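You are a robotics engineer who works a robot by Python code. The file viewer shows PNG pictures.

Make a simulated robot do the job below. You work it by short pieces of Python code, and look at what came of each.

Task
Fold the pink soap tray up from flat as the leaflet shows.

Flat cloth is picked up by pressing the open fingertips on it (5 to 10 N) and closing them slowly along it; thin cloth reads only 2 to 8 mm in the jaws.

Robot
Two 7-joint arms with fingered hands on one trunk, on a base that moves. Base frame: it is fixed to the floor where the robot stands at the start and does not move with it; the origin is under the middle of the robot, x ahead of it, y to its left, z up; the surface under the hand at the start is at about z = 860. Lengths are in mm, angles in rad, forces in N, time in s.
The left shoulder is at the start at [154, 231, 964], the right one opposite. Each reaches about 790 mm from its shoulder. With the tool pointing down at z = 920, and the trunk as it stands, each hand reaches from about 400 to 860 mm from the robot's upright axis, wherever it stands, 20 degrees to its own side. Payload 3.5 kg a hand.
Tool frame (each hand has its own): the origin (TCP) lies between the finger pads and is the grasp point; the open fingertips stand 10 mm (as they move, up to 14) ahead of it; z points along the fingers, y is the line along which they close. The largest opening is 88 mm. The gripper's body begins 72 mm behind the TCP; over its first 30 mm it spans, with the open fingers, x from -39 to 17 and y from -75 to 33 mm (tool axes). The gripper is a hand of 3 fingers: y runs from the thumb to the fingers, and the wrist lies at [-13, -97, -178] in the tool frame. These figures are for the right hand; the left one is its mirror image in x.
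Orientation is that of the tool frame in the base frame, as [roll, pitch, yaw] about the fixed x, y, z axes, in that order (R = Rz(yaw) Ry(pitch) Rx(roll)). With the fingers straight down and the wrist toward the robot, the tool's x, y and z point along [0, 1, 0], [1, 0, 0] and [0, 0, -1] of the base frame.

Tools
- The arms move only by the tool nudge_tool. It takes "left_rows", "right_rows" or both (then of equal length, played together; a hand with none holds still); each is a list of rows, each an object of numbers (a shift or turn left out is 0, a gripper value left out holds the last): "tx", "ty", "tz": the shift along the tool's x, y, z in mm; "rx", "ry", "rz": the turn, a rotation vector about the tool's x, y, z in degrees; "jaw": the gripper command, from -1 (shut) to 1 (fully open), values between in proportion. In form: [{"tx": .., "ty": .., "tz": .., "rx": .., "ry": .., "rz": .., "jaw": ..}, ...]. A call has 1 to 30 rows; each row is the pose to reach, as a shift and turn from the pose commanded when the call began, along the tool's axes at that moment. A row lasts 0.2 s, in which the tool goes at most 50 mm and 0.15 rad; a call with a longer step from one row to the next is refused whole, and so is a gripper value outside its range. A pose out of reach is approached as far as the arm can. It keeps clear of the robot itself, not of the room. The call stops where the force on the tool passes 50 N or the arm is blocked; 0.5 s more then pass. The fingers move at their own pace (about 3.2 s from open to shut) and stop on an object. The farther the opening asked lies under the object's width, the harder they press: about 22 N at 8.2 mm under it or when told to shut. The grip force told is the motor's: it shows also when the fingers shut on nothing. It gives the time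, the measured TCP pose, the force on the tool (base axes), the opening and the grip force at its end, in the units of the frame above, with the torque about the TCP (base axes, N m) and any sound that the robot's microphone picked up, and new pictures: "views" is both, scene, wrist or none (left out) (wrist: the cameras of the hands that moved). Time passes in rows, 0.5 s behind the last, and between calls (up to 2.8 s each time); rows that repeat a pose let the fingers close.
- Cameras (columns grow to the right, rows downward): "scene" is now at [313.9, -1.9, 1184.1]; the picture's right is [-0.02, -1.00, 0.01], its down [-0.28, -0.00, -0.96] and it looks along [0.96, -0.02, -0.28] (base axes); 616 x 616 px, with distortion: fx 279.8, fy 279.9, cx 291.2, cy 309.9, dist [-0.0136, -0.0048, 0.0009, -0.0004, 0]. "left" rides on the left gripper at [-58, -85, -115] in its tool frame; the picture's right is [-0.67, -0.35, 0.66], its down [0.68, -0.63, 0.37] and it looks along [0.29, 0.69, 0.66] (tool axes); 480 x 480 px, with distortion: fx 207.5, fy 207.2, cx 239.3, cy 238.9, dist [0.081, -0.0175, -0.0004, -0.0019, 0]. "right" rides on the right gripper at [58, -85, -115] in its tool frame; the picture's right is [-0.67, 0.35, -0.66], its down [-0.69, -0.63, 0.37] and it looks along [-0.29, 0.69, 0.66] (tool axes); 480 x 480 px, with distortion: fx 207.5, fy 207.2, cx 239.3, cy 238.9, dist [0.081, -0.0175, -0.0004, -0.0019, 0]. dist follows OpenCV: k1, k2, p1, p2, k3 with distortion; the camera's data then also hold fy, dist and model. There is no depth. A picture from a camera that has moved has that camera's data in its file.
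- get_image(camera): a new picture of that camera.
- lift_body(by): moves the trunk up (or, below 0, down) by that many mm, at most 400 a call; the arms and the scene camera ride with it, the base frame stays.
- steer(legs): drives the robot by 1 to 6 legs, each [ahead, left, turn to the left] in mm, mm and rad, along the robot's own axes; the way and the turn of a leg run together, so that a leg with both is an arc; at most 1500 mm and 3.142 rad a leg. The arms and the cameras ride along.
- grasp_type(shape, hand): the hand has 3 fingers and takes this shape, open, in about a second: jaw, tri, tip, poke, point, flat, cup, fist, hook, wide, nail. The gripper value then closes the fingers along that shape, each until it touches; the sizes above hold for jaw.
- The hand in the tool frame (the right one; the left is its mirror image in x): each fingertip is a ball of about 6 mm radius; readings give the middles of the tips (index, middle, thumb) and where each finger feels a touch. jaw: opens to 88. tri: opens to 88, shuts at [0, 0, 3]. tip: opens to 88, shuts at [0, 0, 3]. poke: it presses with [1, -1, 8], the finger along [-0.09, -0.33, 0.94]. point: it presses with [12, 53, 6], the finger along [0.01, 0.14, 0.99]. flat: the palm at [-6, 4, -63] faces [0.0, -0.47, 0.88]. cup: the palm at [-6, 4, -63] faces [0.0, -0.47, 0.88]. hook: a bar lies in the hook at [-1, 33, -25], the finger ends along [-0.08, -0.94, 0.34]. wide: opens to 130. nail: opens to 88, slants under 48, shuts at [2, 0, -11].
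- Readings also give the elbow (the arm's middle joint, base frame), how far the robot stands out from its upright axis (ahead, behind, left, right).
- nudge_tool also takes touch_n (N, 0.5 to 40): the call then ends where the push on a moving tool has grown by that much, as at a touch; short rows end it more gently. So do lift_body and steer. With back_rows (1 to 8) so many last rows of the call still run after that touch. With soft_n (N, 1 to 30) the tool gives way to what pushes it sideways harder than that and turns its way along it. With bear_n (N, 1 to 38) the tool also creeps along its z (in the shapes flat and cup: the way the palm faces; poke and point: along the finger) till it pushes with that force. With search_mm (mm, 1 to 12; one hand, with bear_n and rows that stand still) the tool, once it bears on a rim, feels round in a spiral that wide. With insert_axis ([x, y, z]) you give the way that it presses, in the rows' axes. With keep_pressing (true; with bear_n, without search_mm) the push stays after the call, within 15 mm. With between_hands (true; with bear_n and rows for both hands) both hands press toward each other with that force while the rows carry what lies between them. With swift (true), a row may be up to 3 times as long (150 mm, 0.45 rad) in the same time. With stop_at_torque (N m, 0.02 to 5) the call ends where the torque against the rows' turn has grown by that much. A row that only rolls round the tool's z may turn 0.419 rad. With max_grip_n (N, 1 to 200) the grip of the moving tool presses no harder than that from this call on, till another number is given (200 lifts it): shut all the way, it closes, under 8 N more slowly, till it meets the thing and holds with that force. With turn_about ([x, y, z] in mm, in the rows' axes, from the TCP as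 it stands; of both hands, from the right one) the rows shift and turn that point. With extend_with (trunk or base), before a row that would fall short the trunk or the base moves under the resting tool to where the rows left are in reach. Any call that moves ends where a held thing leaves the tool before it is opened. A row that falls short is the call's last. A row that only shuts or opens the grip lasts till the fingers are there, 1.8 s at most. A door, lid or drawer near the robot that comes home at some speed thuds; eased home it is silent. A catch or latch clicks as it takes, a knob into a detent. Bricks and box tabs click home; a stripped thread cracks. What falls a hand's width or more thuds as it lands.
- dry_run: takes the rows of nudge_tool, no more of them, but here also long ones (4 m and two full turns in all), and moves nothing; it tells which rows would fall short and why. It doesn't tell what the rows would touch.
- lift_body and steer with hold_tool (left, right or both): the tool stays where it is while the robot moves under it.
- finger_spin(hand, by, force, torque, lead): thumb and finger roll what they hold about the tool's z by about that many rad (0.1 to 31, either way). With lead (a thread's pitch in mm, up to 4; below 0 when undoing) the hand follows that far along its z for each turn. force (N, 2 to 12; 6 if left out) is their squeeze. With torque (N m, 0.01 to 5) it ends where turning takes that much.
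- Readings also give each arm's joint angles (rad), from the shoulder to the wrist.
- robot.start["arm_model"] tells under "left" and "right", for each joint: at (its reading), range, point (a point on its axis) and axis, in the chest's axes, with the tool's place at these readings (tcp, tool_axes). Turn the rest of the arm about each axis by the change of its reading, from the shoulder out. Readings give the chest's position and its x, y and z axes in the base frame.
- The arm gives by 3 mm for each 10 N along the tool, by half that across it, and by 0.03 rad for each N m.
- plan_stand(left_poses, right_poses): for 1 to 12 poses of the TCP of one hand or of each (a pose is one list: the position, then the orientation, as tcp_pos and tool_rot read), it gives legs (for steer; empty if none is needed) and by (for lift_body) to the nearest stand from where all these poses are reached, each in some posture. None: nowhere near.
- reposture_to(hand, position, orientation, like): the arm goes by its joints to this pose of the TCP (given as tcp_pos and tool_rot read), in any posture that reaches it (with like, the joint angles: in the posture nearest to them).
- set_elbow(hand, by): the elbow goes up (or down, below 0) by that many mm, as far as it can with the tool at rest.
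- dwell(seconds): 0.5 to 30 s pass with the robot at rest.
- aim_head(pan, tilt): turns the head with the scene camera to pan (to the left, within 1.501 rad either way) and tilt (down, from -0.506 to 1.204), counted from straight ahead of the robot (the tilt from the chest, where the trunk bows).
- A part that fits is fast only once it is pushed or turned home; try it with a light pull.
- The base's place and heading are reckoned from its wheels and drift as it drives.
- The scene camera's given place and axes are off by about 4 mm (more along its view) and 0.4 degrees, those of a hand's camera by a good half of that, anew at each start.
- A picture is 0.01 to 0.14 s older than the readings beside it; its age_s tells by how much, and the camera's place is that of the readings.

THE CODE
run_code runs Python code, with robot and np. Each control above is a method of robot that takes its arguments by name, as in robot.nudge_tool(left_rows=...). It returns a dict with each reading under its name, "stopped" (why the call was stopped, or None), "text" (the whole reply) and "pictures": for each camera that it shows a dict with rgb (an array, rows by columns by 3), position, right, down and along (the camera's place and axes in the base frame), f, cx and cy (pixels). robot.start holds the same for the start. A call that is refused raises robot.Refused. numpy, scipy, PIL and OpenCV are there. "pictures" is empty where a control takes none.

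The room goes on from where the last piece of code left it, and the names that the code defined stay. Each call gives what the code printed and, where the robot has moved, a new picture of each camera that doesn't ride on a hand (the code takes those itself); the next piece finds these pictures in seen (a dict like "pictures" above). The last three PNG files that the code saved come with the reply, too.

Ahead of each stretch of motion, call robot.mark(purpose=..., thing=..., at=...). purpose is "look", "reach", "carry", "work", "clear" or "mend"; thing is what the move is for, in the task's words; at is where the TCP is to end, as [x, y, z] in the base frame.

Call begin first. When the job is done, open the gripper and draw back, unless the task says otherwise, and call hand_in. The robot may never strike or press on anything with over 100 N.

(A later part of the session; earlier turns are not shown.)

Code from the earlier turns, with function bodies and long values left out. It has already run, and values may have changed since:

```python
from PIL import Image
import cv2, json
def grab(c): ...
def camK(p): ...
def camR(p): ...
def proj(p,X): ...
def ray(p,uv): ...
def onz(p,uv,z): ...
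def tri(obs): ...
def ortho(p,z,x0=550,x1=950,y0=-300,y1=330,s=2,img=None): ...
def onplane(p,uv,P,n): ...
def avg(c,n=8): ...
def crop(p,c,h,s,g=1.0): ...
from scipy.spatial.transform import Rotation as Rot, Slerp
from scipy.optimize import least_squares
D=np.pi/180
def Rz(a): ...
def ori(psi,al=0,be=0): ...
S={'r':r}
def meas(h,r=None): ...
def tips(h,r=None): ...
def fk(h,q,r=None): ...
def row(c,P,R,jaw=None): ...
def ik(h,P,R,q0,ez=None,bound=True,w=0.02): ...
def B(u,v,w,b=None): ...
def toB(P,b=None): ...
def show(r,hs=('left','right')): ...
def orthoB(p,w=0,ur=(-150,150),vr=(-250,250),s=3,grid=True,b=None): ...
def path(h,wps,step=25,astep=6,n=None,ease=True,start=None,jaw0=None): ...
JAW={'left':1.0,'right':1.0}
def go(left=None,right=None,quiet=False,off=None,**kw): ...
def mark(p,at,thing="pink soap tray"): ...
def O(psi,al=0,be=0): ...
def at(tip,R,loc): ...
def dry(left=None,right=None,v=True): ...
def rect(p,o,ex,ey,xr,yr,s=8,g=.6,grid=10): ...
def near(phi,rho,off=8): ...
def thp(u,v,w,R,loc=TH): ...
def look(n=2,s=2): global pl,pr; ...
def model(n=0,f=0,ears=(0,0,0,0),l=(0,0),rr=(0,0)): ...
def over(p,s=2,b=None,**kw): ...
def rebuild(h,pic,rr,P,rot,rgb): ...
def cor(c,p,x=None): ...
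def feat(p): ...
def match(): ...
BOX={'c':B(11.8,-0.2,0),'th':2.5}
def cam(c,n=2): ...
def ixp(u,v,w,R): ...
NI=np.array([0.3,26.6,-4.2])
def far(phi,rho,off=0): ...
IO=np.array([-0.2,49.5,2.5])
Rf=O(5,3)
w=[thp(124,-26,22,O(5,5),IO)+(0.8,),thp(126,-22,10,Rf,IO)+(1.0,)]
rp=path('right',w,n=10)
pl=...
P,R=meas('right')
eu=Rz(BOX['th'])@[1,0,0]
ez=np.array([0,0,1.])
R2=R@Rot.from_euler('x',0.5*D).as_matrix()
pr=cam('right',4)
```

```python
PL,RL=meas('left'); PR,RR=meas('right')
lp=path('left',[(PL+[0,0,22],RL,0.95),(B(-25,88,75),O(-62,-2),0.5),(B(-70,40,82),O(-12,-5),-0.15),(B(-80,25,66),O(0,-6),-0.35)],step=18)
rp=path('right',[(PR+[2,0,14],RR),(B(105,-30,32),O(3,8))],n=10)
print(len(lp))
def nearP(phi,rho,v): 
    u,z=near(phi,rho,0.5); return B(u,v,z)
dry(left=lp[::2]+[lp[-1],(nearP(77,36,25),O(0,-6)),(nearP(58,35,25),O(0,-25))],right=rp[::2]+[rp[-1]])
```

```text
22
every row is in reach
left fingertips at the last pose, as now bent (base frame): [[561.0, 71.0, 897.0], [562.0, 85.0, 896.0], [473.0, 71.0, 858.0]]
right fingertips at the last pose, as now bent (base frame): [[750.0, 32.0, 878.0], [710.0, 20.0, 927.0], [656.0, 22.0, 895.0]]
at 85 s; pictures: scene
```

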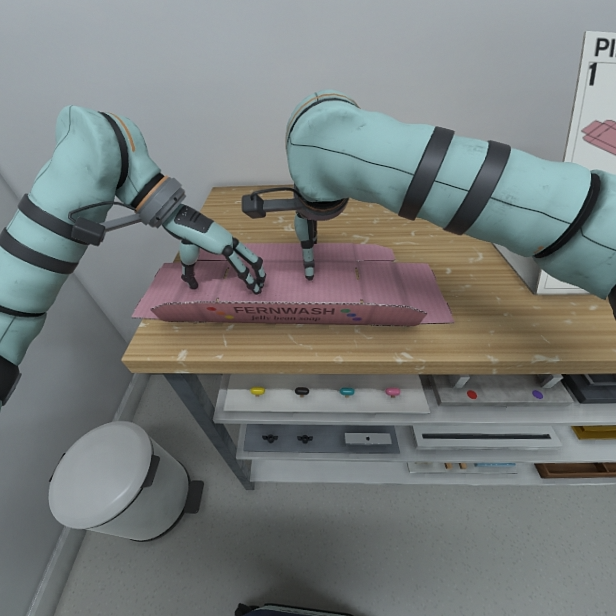

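```python
SPH=np.array([[0,45,-5,16],[0,35,-35,22],[0,18,-70,26],[-5,-20,-100,32],[-10,-58,-128,45],[-13,-97,-178,62],[60,-92,-128,28],[0,-40,-30,16]],float)
def clear(lp=None,rp=None):
    lp=lp or [meas('left')]; rp=rp or [meas('right')]; N=max(len(lp),len(rp)); out=[]
    for i in range(N):
        a=lp[min(i,len(lp)-1)];b=rp[min(i,len(rp)-1)]
        A=a[0]+(SPH[:,:3]*[-1,1,1])@a[1].T; Bq=b[0]+SPH[:,:3]@b[1].T
        out.append((np.linalg.norm(A[:,None]-Bq[None],axis=2)-SPH[:,3][:,None]-SPH[:,3][None]).min())
    return np.round(out)
lp=path('left',[(PL+[-4,5,22],RL,0.95),(B(-45,98,74),O(-62,-2),0.5),(B(-76,45,82),O(-12,-5),-0.15),(B(-80,25,66),O(0,-6),-0.35)],step=18)
rp=path('right',[(PR+[2,-2,14],RR),(B(105,-45,32),O(3,8))],n=8)
print(clear(),clear(lp,rp))
if dry(left=lp,right=rp) and clear(lp,rp).min()>10:
    mark('mend',nearP(77,36,25))
    r=go(left=lp,right=rp,off={'left':[0,0,-7],'right':[-0.7,0,-2]})
    r=robot.grasp_type(shape='hook',hand='right'); S['r']=r; JAW['right']=1.0; show(r)
    pl=cam('left');pr=cam('right')
    Image.fromarray(np.hstack([over(pl,n=77),over(pr,n=77)])).save('a.png')
```

```text
[27.] [26. 27. 25. 23. 23. 29. 38. 47. 49. 50. 50. 50. 49. 48. 46. 45. 44. 44. 44. 47. 49. 51.]
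every row is in reach
left fingertips at the last pose, as now bent (base frame): [[570.0, 71.0, 916.0], [571.0, 85.0, 915.0], [474.0, 71.0, 909.0]]
right fingertips at the last pose, as now bent (base frame): [[751.0, 16.0, 878.0], [711.0, 5.0, 927.0], [657.0, 7.0, 895.0]]
t 92.4 stopped: None
left P [521.   72.1 919.9] box [-78.6  23.   60.4] rot [3.043, -0.01, 1.62] F [0.4, 0.1, -0.7] T [-0.05, 0.0, 0.01] w 29.7 g 0.1
   tips [[-5.2, 20.2, 2.6], [8.9, 19.9, 2.6], [-0.2, -21.1, 2.5]] box [[-58.2, 17.9, 59.7], [-58.6, 32.0, 59.9], [-99.3, 22.7, 55.8]]
   q [2.155, 1.031, -1.138, 2.206, 2.019, -2.185, 2.41] elbow [407.2, 362.4, 1058.0]
right P [708.4  13.  890.3] box [106.  -44.2  30.8] rot [-2.981, -0.003, 1.67] F [0.2, 0.3, -0.2] T [-0.01, 0.0, -0.01] w 75.4 g 0.1
   tips [[0.1, 48.5, 0.9], [-6.5, -2.6, -39.9], [0.0, -49.5, 1.7]] box [[153.7, -41.4, 22.2], [110.2, -50.6, 70.6], [57.0, -47.0, 37.0]]
   q [2.126, 0.513, -1.161, 0.981, 1.812, -1.772, 1.381] elbow [452.7, -216.7, 1020.2]
   left joints allow a turn about the tool's z of : [2.269, -0.873]
   right joints allow a turn about the tool's z of : [0.698, -1.047]
t 94.1 stopped: None
left P [521.1  72.2 919.9] box [-78.5  23.1  60.4] rot [3.043, -0.01, 1.62] F [-0.3, 0.1, -0.7] T [0.02, 0.02, 0.0] w 29.7 g 0.1
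   tips [[-5.2, 20.2, 2.6], [8.9, 19.9, 2.6], [-0.2, -21.1, 2.5]] box [[-58.1, 18.0, 59.7], [-58.5, 32.1, 59.9], [-99.2, 22.8, 55.8]]
   q [2.155, 1.033, -1.138, 2.206, 2.019, -2.185, 2.41] elbow [407.2, 362.4, 1058.0]
right P [708.5  12.9 890.2] box [106.1 -44.3  30.7] rot [-2.981, -0.003, 1.67] F [-1.1, 0.4, 0.0] T [0.02, -0.02, -0.04] w 39.9 g 0.1
   tips [[5.8, 27.6, -13.6], [-9.3, 31.3, -7.5], [40.1, 41.1, -36.0]] box [[135.2, -36.9, 39.7], [138.7, -51.8, 33.1], [150.2, -1.8, 59.8]]
   q [2.126, 0.513, -1.161, 0.981, 1.812, -1.772, 1.379] elbow [449.4, -220.6, 1016.2]
at 94 s; pictures: scene, a.png
```

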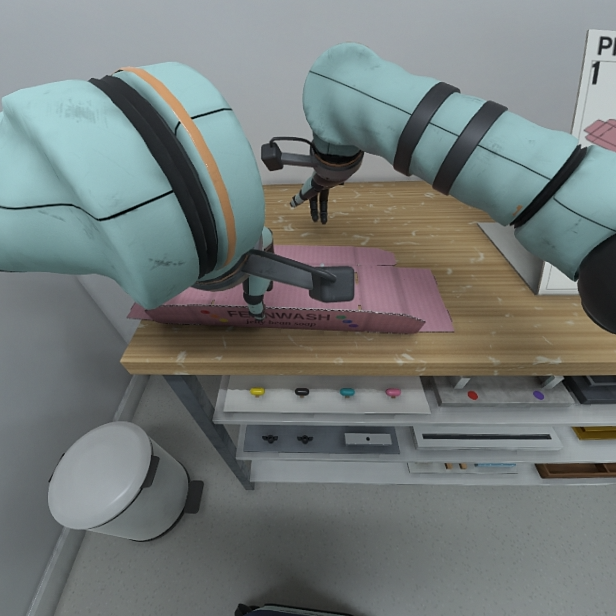

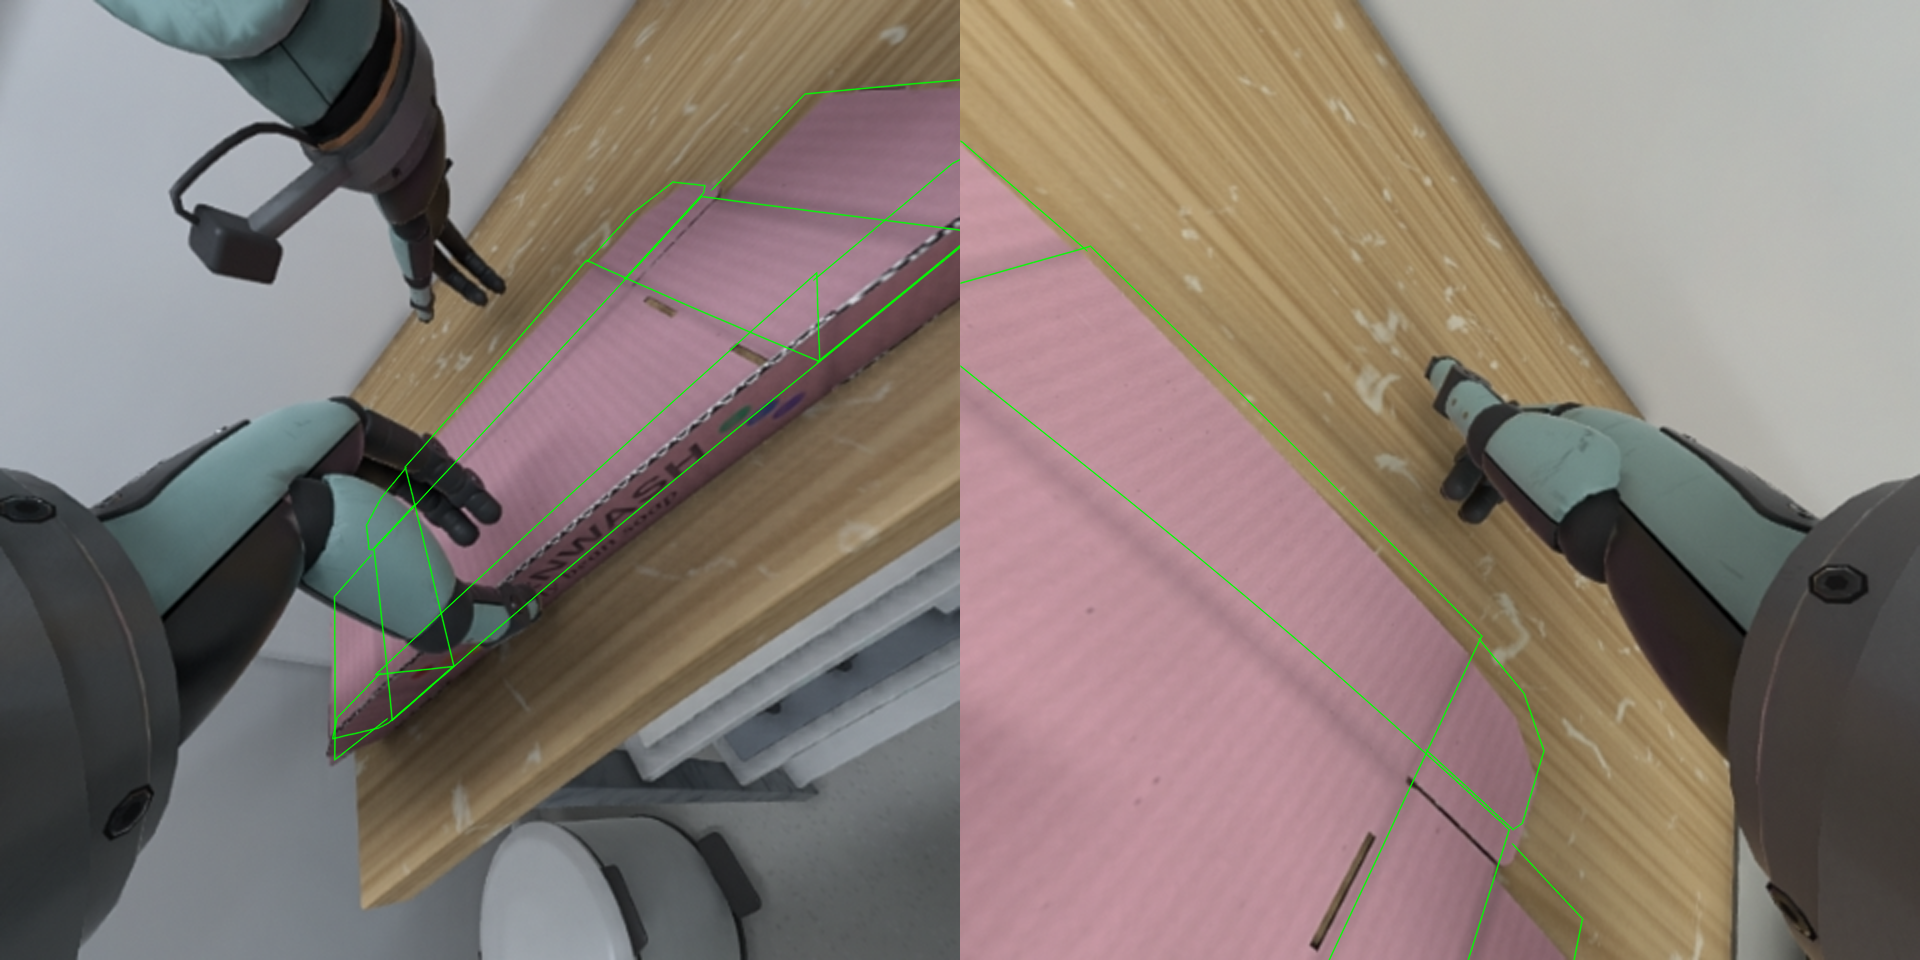

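```python
def fitbox(pics,rng=22,v=True):
    """find slots in top views, fit pose"""
    obs=[]
    for p in pics:
        for su in(-1,1):
            for sv in(-1,1):
                u0,v0=35*su,101.4*sv; s=3
                im=orthoB(p,1.0,(u0-rng-22,u0+rng+22),(v0-rng-9,v0+rng+9),s=s,grid=False).astype(np.float32)+1
                f=(im[...,1]-im[...,2])/(im[...,1]+im[...,2])
                T=np.zeros((44*s,18*s),np.float32); T[int(8.5*s):int(35.5*s),int(7.4*s):int(10.7*s)]=1; T=cv2.GaussianBlur(T,(0,0),2)
                c=cv2.matchTemplate(f,T,cv2.TM_CCOEFF_NORMED); y,x=np.unravel_index(c.argmax(),c.shape)
                if c.max()>.68: obs.append((u0,v0,u0+rng-y/s+.3,v0+rng-x/s+.15,c.max()))
    obs=np.array(obs)
    if v: print(obs.round(1))
    return obs
def setbox(obs):
    global BOX
    obs=np.array(obs,float)
    f=lambda x:(obs[:,:2]@Rz(x[2])[:2,:2].T+x[:2]-obs[:,2:4]).ravel()
    s=least_squares(f,[0,0,0]); BOX={'c':B(s.x[0],s.x[1],0),'th':BOX['th']+s.x[2]}; print(s.x,s.fun.round(1),BOX)
pl=cam('left',4);pr=cam('right',4);ps=cam('scene',4)
obs=fitbox([pl,pr,ps])
Image.fromarray(orthoB(pl,1.5,s=2.5)).save('a.png');Image.fromarray(orthoB(pr,1.5,s=2.5)).save('b.png');Image.fromarray(orthoB(ps,1.5,s=2.5)).save('c.png')
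```

```text
[[ -35.  -101.4  -45.4  -96.6    0.8]
 [  35.  -101.4   22.6  -98.9    1. ]
 [  35.  -101.4   23.6  -98.9    0.9]
 [  35.  -101.4   24.   -97.6    0.9]]
at 94 s; pictures: a.png, b.png, c.png
```

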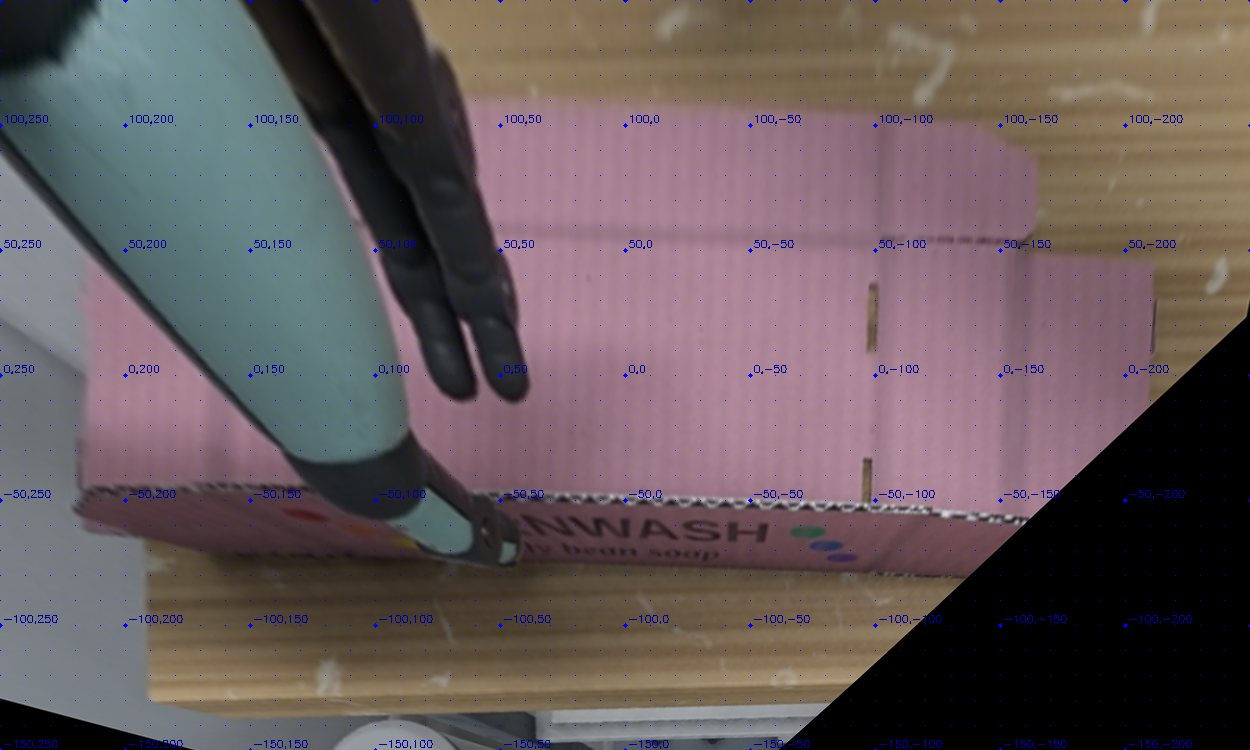

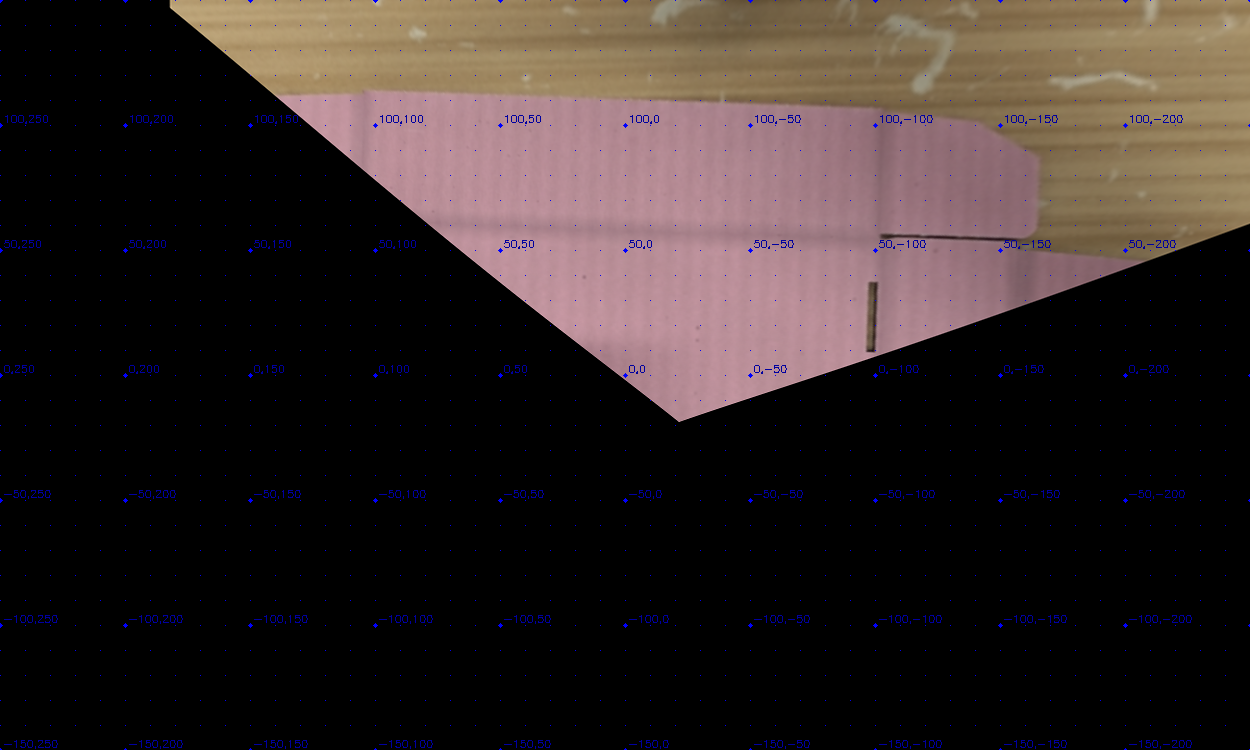

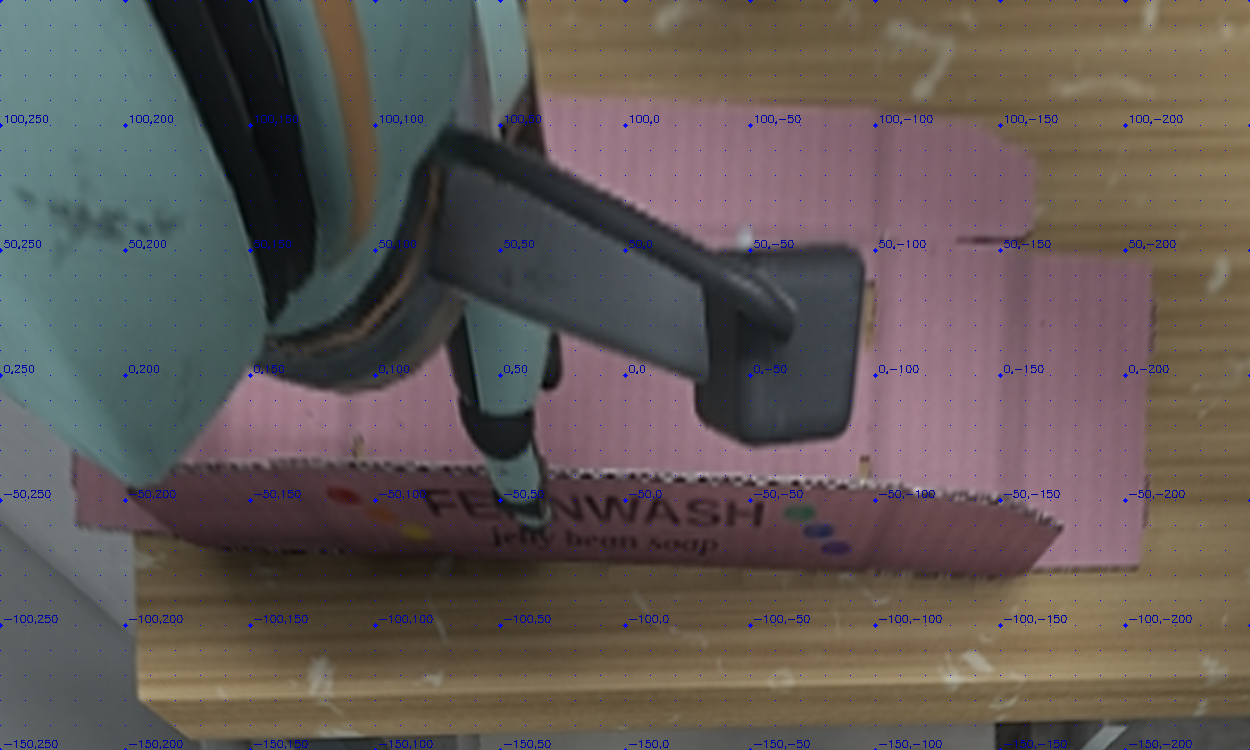

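```python
BOX={'c':B(-8.3,3.9,0),'th':BOX['th']-1.9}; print(BOX)
HI=np.array([5.8,27.6,-13.6]); HM=np.array([-9.3,31.3,-7.5])
Rp=O(0,-4)
lp=path('left',[(nearP(77,46,20),Rp,-0.6),(nearP(77,37,20),Rp,-0.8)],n=5)
lp+=[(lp[-1][0],Rp,-1.0)]*2
Rh=O(3,4)
rp=path('right',[thp(137,-42,10,Rh,HM)],n=6)
mark('reach',lp[-1][0])
r=go(left=lp,right=rp,max_grip_n=15)
P,R=meas('left'); C=B(-66,20,0)
def about(P,R,C,axis,a):
    M=Rot.from_rotvec(np.array(axis)*a*D).as_matrix(); return C+M@(P-C),M@R
eu=Rz(BOX['th'])@[1,0,0]; ev=Rz(BOX['th'])@[0,1,0]
PIN=(P,R,C)
w=[about(P,R,C,ev,-a) for a in (7,14,21)]
mark('work',w[-1][0])
r=go(left=path('left',w,n=6))
pl=cam('left');pr=cam('right')
Image.fromarray(np.hstack([over(pl,n=56),over(pr,n=56)])).save('a.png')
```

```text
{'c': array([592.06,  56.08, 859.5 ]), 'th': 0.6000000000000001}
t 96.0 stopped: None
left P [517.6  75.7 896.7] box [-74.3  20.4  37.2] rot [3.075, 0.001, 1.581] F [-0.5, 0.8, -0.2] T [-0.01, -0.02, 0.03] w 0.0 g 15.6
   tips [[-5.6, 3.3, 3.4], [9.2, 4.0, 3.5], [-0.1, -7.5, 1.6]] box [[-70.7, 14.8, 34.0], [-70.0, 29.6, 34.0], [-81.6, 20.3, 35.1]]
   q [2.059, 1.042, -1.096, 2.241, 1.967, -2.155, 2.365] elbow [413.1, 372.2, 1035.5]
right P [696.7  23.8 863.8] box [104.3 -33.4   4.3] rot [-3.076, 0.001, 1.636] F [-0.8, -0.2, 0.1] T [0.0, -0.02, -0.01] w 39.9 g 0.1
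   tips [[5.8, 27.6, -13.6], [-9.0, 31.4, -8.0], [40.1, 41.1, -36.0]] box [[132.4, -26.0, 16.1], [136.6, -40.6, 10.2], [145.4, 9.1, 37.5]]
   q [2.082, 0.559, -1.211, 1.194, 1.684, -1.712, 1.559] elbow [454.3, -234.7, 1005.9]
   left_touch : [[-4.9, -0.4, 4.3], [8.7, -1.1, 3.5], [0.3, -3.1, 1.4]]
   left joints allow a turn about the tool's z of : [2.269, -1.047]
   right joints allow a turn about the tool's z of : [0.873, -1.396]
t 97.6 stopped: None
left P [504.4  76.9 893.4] box [-87.4  21.7  33.9] rot [2.701, -0.001, 1.579] F [0.0, 1.2, 3.1] T [-0.02, -0.01, -0.05] w 0.0 g 14.9
   tips [[-7.4, 1.3, 2.6], [10.6, 5.1, 2.1], [-0.2, -6.9, 1.2]] box [[-85.2, 14.3, 32.1], [-81.9, 32.3, 34.2], [-93.2, 21.6, 29.9]]
   q [2.128, 1.019, -1.288, 2.512, 1.707, -2.349, 2.749] elbow [414.9, 360.5, 1043.9]
   left_touch : [[-6.3, -1.8, 3.6], [10.5, 1.1, 4.1], [-1.3, -4.0, 1.3]]
   left joints allow a turn about the tool's z of : [3.142, -0.175]
at 98 s; pictures: scene, a.png
```

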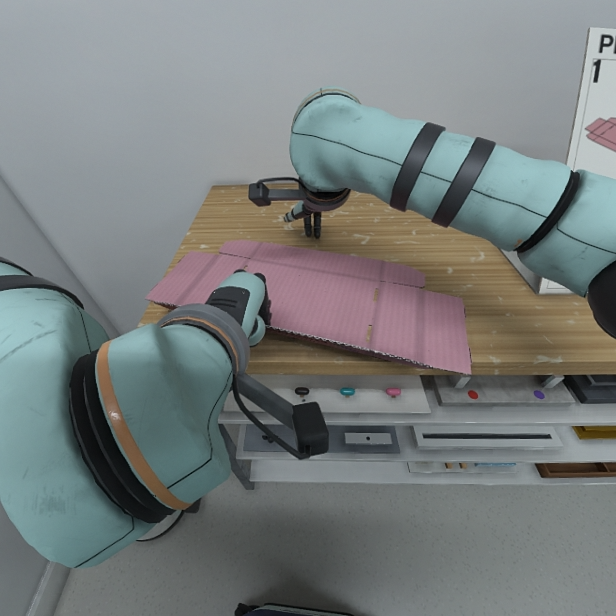

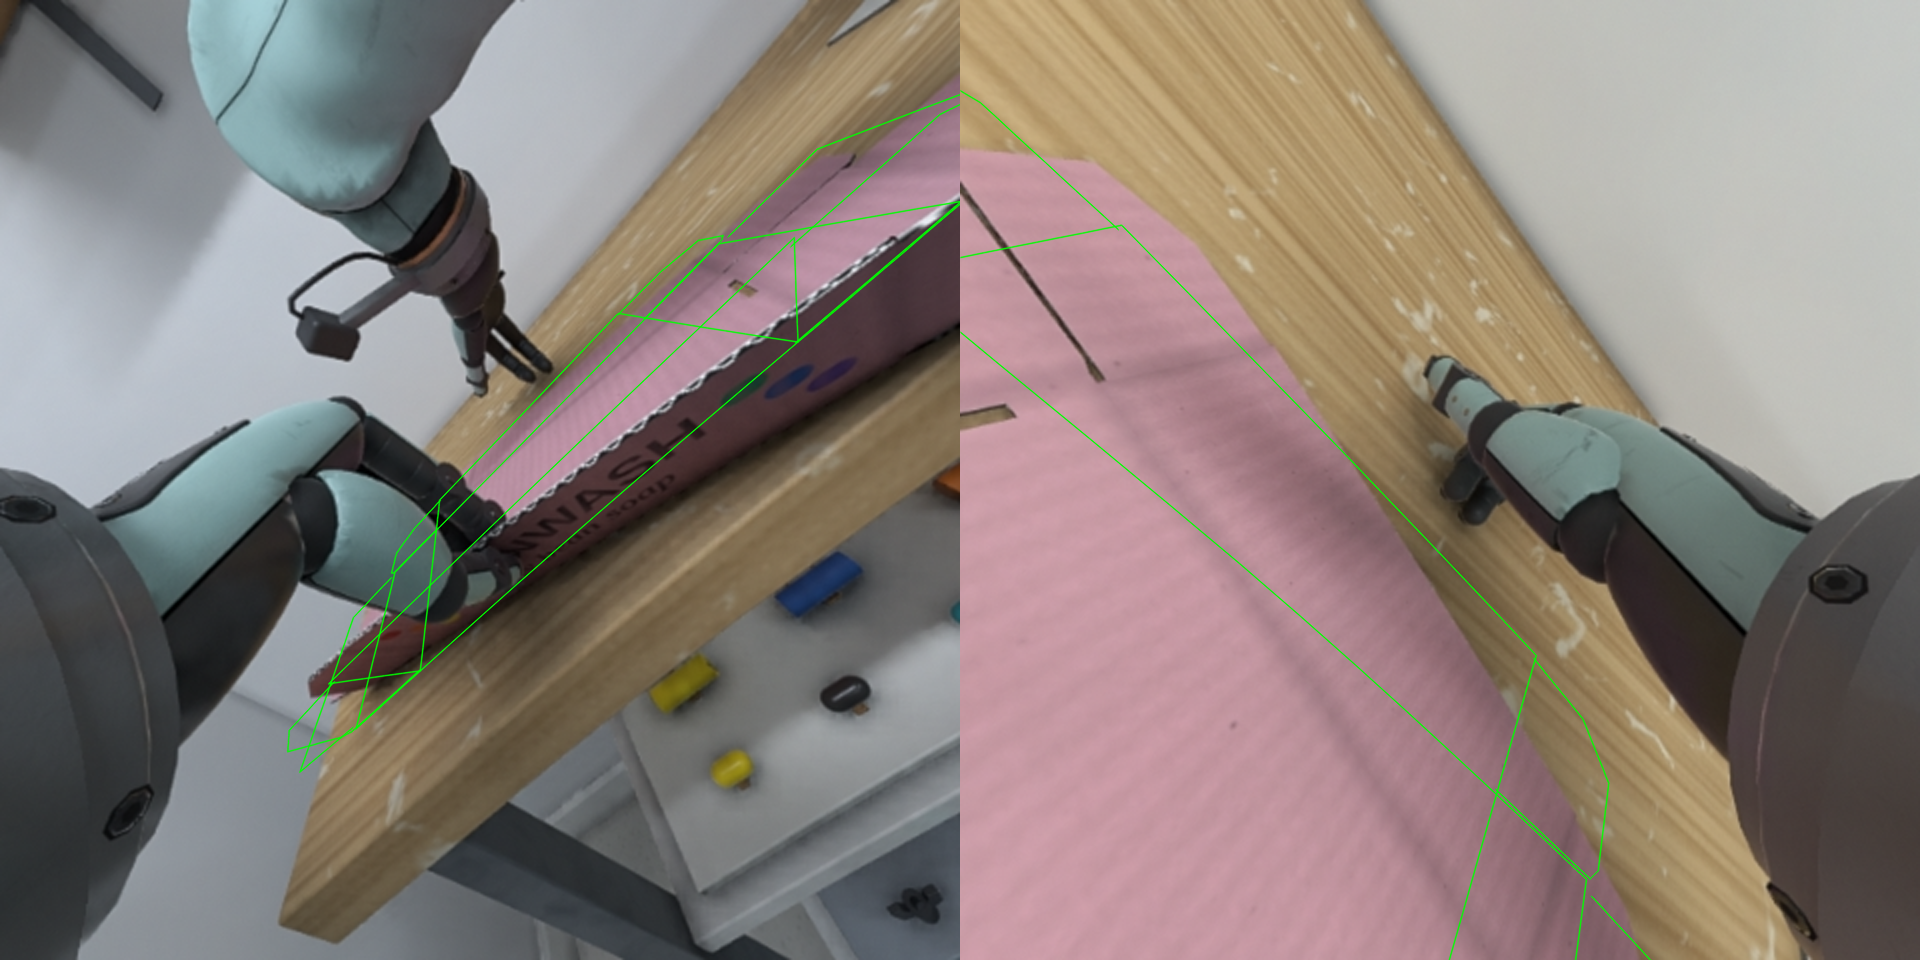

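```python
pl=cam('left',4);pr=cam('right',4);ps=cam('scene',4)
bt={'c':B(-5,-17,0),'th':BOX['th']-15}
Image.fromarray(orthoB(pl,1.5,s=2.5,b=bt)).save('a.png');Image.fromarray(orthoB(pr,1.5,s=2.5,b=bt)).save('b.png');Image.fromarray(orthoB(ps,1.5,s=2.5,b=bt)).save('c.png')
```

```text
at 98 s; pictures: a.png, b.png, c.png
```

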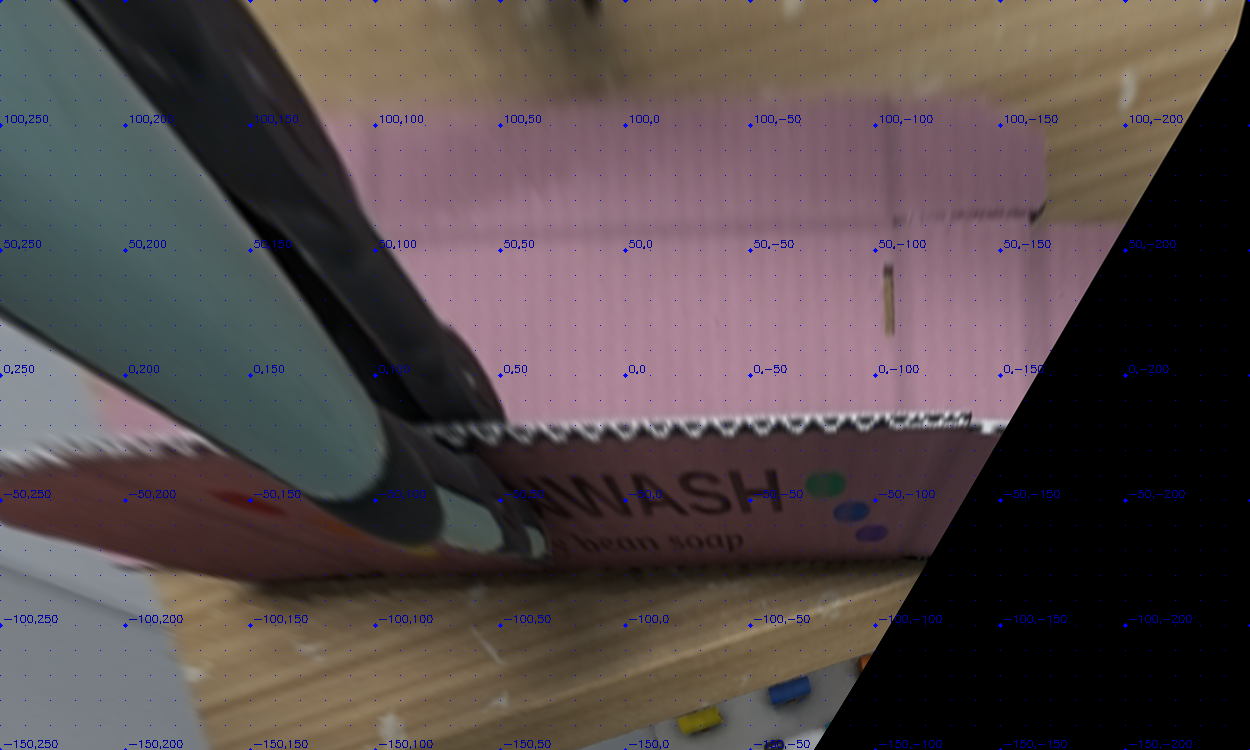

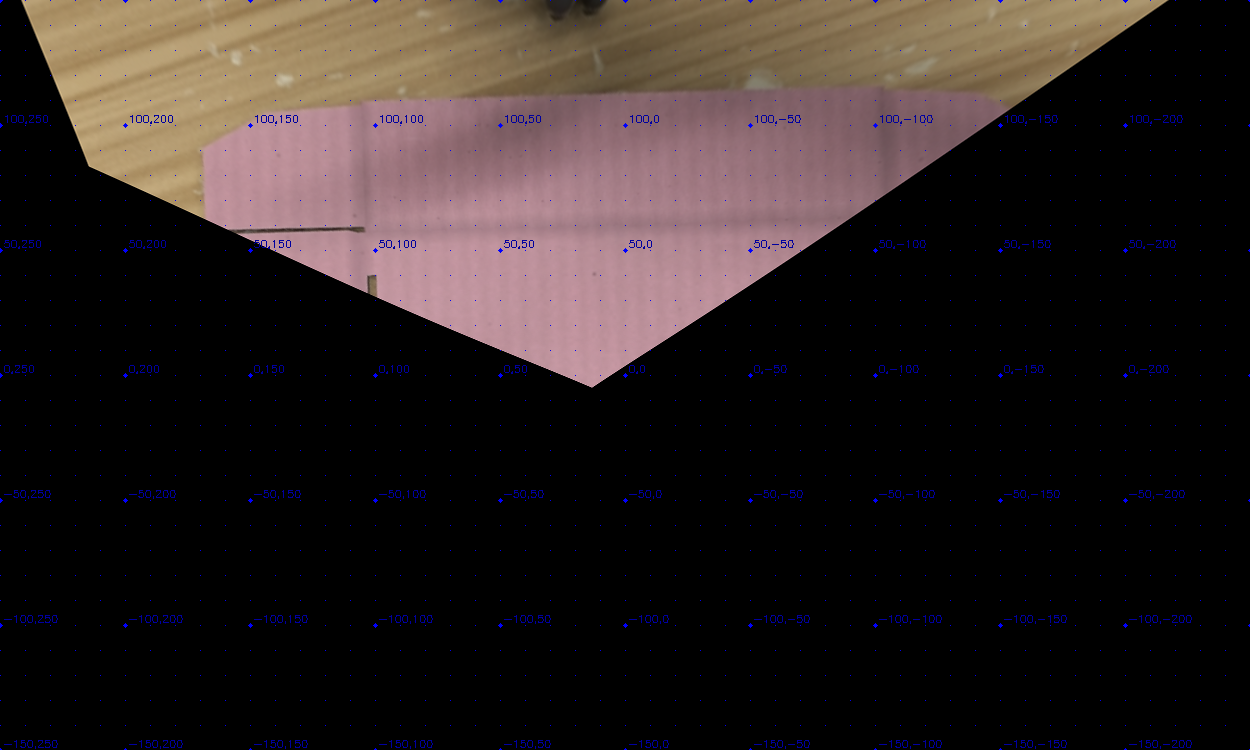

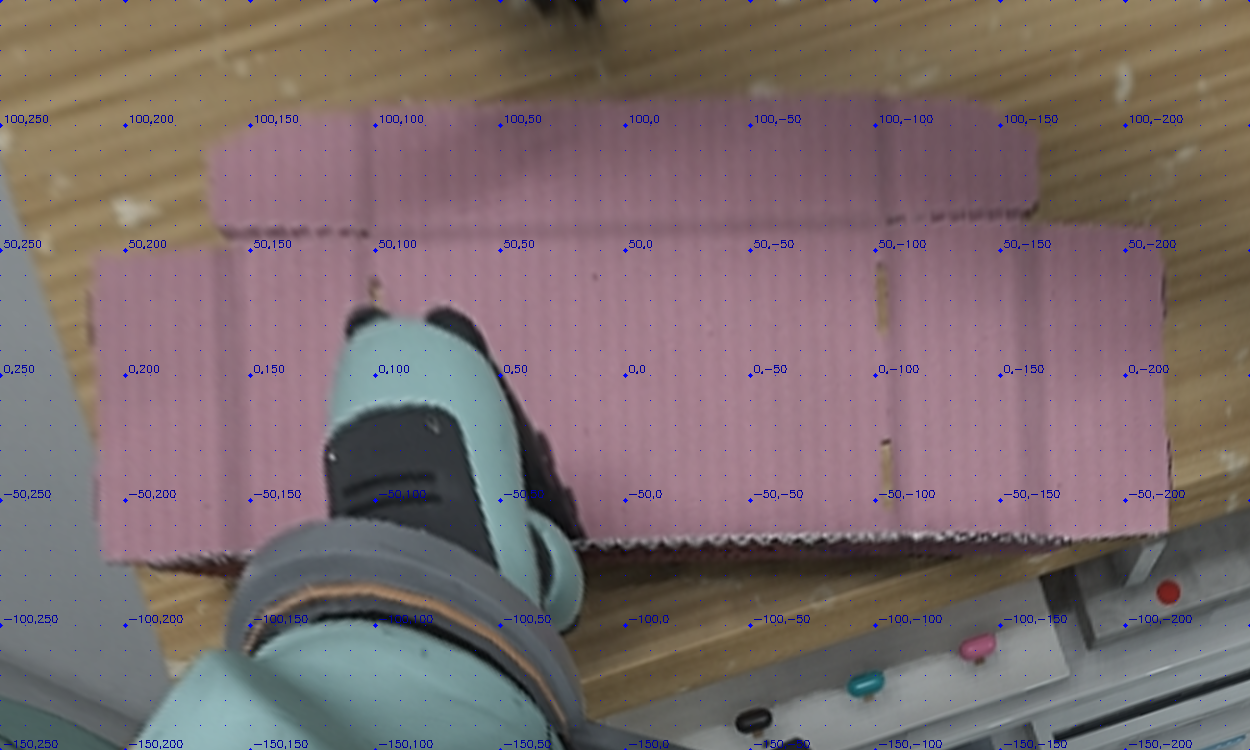

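```python
o=robot.get_image(camera='left'); print(o.keys(), o['text'])
BOX=bt; obs=fitbox([pl,pr,ps])
BOX={'c':B(-7,-0.5,0),'th':bt['th']+1.7}; print(BOX)
P,R=meas('left'); print(toB(P), toB(tips('left')))
```

```text
dict_keys(['stopped', 'text', 'taken', 'pictures']) taken
[[  35.  -101.4   30.  -105.6    1. ]
 [  35.  -101.4   49.3 -112.2    1. ]
 [ -35.  -101.4  -39.7 -104.6    1. ]
 [  35.  -101.4   30.3 -102.6    0.9]]
{'c': array([580.34,  40.29, 859.5 ]), 'th': -12.700000000000001}
[-82.13  19.02  33.9 ] [[-78.22  12.34  32.1 ]
 [-79.18  30.6   34.19]
 [-87.66  17.53  29.87]]
at 98 s; pictures: none, as the robot has not moved
```

```python
P,R=meas('left'); rel=toB(P)
th2=BOX['th']+6; P2=np.array([538,62,P[2]]); R2=Rz(6)@R
B2={'c':P2-Rz(th2)@rel,'th':th2}; print(B2)
ev2=Rz(th2)@[0,1,0]; C2=B(-66,20,0,B2)
w=[(P+[3,-1,2],R),(P2+[-4,2,2],R2)]+[(lambda x:(x[0]-[0,0,0.8],x[1]))(about(P2,R2,C2,ev2,-a)) for a in (3,11,20)]
lp=path('left',w,step=10,astep=4)
rp=path('right',[(at(B(142,-25,10,B2),ori(th2+4,4),HM),ori(th2+4,4))],n=5)
print(len(lp),lp[-1][0],rp[-1][0],clear(lp,rp))
if dry(left=lp,right=rp):
    mark('work',lp[-1][0])
    r=go(left=lp,right=rp,off={'left':[0,0,-0.8]})
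    BOX=B2
    pl=cam('left');pr=cam('right')
    Image.fromarray(np.hstack([over(pl,n=42),over(pr,n=42)])).save('a.png')
```

```text
{'c': array([617.35,  33.53, 859.5 ]), 'th': -6.700000000000001}
11 [527.45  63.24 885.04] [724.19   2.91 864.2 ] [56. 57. 56. 56. 60. 63. 66. 68. 71. 73. 74.]
left hand would fall short: row 9, 10, 11 (row 9: joint 7 at its end (1 is at the shoulder); short by 5.0 mm and 0.105 rad; another posture of the arm reaches the last pose; with extend_with the robot looks for a place from which the rows are in reach)
left fingertips at the last pose, as now bent (base frame): [[531.0, 56.0, 882.0], [532.0, 74.0, 883.0], [524.0, 62.0, 876.0]]
right fingertips at the last pose, as now bent (base frame): [[754.0, 6.0, 877.0], [755.0, -10.0, 871.0], [770.0, 40.0, 897.0]]
at 98 s; pictures: scene
```

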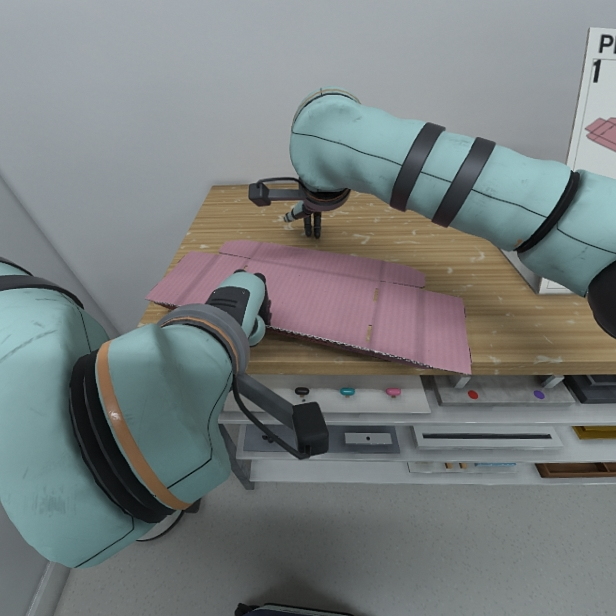

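```python
P,R=meas('left'); rel=toB(P)
def mk(dy,x,y,amax=20,frac=1.0):
    th2=BOX['th']+dy; P2=np.array([x,y,P[2]]); R2=Rz(dy)@R
    B2={'c':P2-Rz(th2)@rel,'th':th2}
    ev2=Rz(th2)@[0,1,0]; C2=B(-66,20,0,B2)
    w=[(P+[3,-1,2],R),(P2+[-4,1,2],R2)]+[(about(P2,R2,C2,ev2,-a)[0]-[0,0,0.8],about(P2,R2,C2,ev2,-a*frac)[1]) for a in (3,amax/2,amax)]
    return path('left',w,step=10,astep=4),B2
for a in [(0,540,68),(0,548,75),(0,555,80),(2,548,70)]:
    lp,B2=mk(*a); print(a,B2); dry(left=lp)
    for ez in (1000,1060): print(ik('left',lp[-1][0],lp[-1][1],r['left_joint angles'],ez=ez,bound=False))
```

```text
(0, 540, 68) {'c': array([615.94,  31.39, 859.5 ]), 'th': -12.700000000000001}
every row is in reach
left fingertips at the last pose, as now bent (base frame): [[532.0, 63.0, 882.0], [535.0, 80.0, 883.0], [526.0, 70.0, 876.0]]
(array([ 1.99,  0.95, -1.48,  2.54,  1.25, -2.56,  2.96]), np.float64(2.2737394306422835e-06))
(array([ 2.24,  0.94, -1.73,  2.54,  1.27, -2.43,  3.09]), np.float64(3.326041614475003e-06))
(0, 548, 75) {'c': array([623.94,  38.39, 859.5 ]), 'th': -12.700000000000001}
every row is in reach
left fingertips at the last pose, as now bent (base frame): [[540.0, 70.0, 882.0], [543.0, 87.0, 883.0], [534.0, 77.0, 876.0]]
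(array([ 1.98,  0.99, -1.48,  2.53,  1.16, -2.46,  2.87]), np.float64(2.7693147126870745e-06))
(array([ 2.24,  0.98, -1.75,  2.53,  1.19, -2.35,  3.02]), np.float64(3.482569104244887e-06))
(0, 555, 80) {'c': array([630.94,  43.39, 859.5 ]), 'th': -12.700000000000001}
every row is in reach
left fingertips at the last pose, as now bent (base frame): [[547.0, 75.0, 882.0], [550.0, 92.0, 883.0], [541.0, 82.0, 876.0]]
(array([ 1.97,  1.02, -1.48,  2.52,  1.1 , -2.39,  2.81]), np.float64(3.476190799540037e-06))
(array([ 2.24,  1.01, -1.76,  2.52,  1.13, -2.29,  2.97]), np.float64(3.878253645577958e-06))
(2, 548, 70) {'c': array([625.17,  36.06, 859.5 ]), 'th': -10.700000000000001}
every row is in reach
left fingertips at the last pose, as now bent (base frame): [[540.0, 65.0, 882.0], [543.0, 82.0, 883.0], [534.0, 71.0, 876.0]]
(array([ 1.99,  0.94, -1.48,  2.5 ,  1.28, -2.59,  2.99]), np.float64(2.3152184500541924e-06))
(array([ 2.24,  0.93, -1.73,  2.5 ,  1.3 , -2.45,  3.11]), np.float64(3.2604393333574017e-06))
at 98 s; pictures: scene
```

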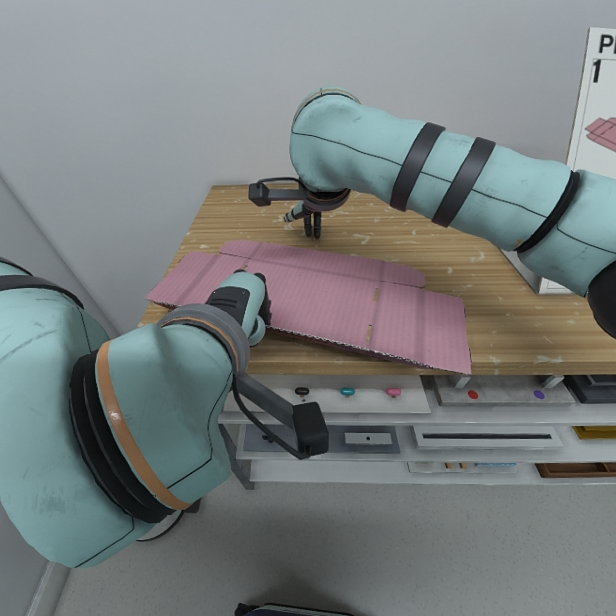

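```python
lp,B2=mk(0,542,67)
Rh=ori(B2['th']+8,4)
rp=path('right',[(at(B(142,-5,10,B2),Rh,HM),Rh)],n=5)
print(len(lp),lp[-1][0],rp[-1][0],clear(lp,rp))
if dry(left=lp,right=rp):
    mark('work',lp[-1][0])
    r=go(left=lp,right=rp,off={'left':[0,0,-0.8]})
    BOX=B2
    pl=cam('left');pr=cam('right')
    Image.fromarray(np.hstack([over(pl,n=42),over(pr,n=42)])).save('a.png')
```

```text
11 [531.64  69.34 885.04] [724.49   6.16 864.2 ] [56. 58. 56. 56. 58. 61. 65. 67. 69. 71. 73.]
every row is in reach
left fingertips at the last pose, as now bent (base frame): [[534.0, 62.0, 882.0], [537.0, 79.0, 883.0], [528.0, 69.0, 876.0]]
right fingertips at the last pose, as now bent (base frame): [[754.0, 8.0, 877.0], [755.0, -7.0, 871.0], [771.0, 42.0, 897.0]]
t 100.4 stopped: None
left P [532.7  69.2 883.2] box [-52.8  17.7  23.7] rot [2.363, 0.08, 1.571] F [0.4, -1.9, 2.3] T [0.03, -0.06, 0.0] w 0.0 g 15.1
   tips [[-6.0, 2.5, 2.6], [10.3, 3.6, 2.2], [-0.8, -6.6, 1.6]] box [[-48.0, 12.7, 24.1], [-51.1, 28.7, 23.8], [-56.0, 15.7, 18.0]]
   q [1.407, 0.71, -0.899, 2.52, 0.958, -2.656, 2.382] elbow [414.8, 341.1, 834.6]
right P [724.4   3.  865.6] box [148.7  -4.7   6.1] rot [-3.07, 0.002, 1.493] F [-0.6, 0.0, -0.3] T [0.0, -0.03, -0.01] w 39.9 g 0.2
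   tips [[5.8, 27.6, -13.6], [-9.0, 31.4, -8.0], [40.1, 41.1, -36.0]] box [[176.1, 5.1, 17.7], [181.6, -9.0, 11.9], [186.1, 41.3, 39.0]]
   q [2.094, 0.522, -1.225, 1.042, 1.677, -1.73, 1.59] elbow [454.0, -224.7, 1007.5]
   left_touch : [[-6.3, -1.2, 3.9], [11.3, 0.1, 3.7], [-1.3, -2.7, 1.4]]
   left joints allow a turn about the tool's z of : [0.0, -1.047]
   right joints allow a turn about the tool's z of : [0.698, -1.396]
at 100 s; pictures: scene, a.png
```

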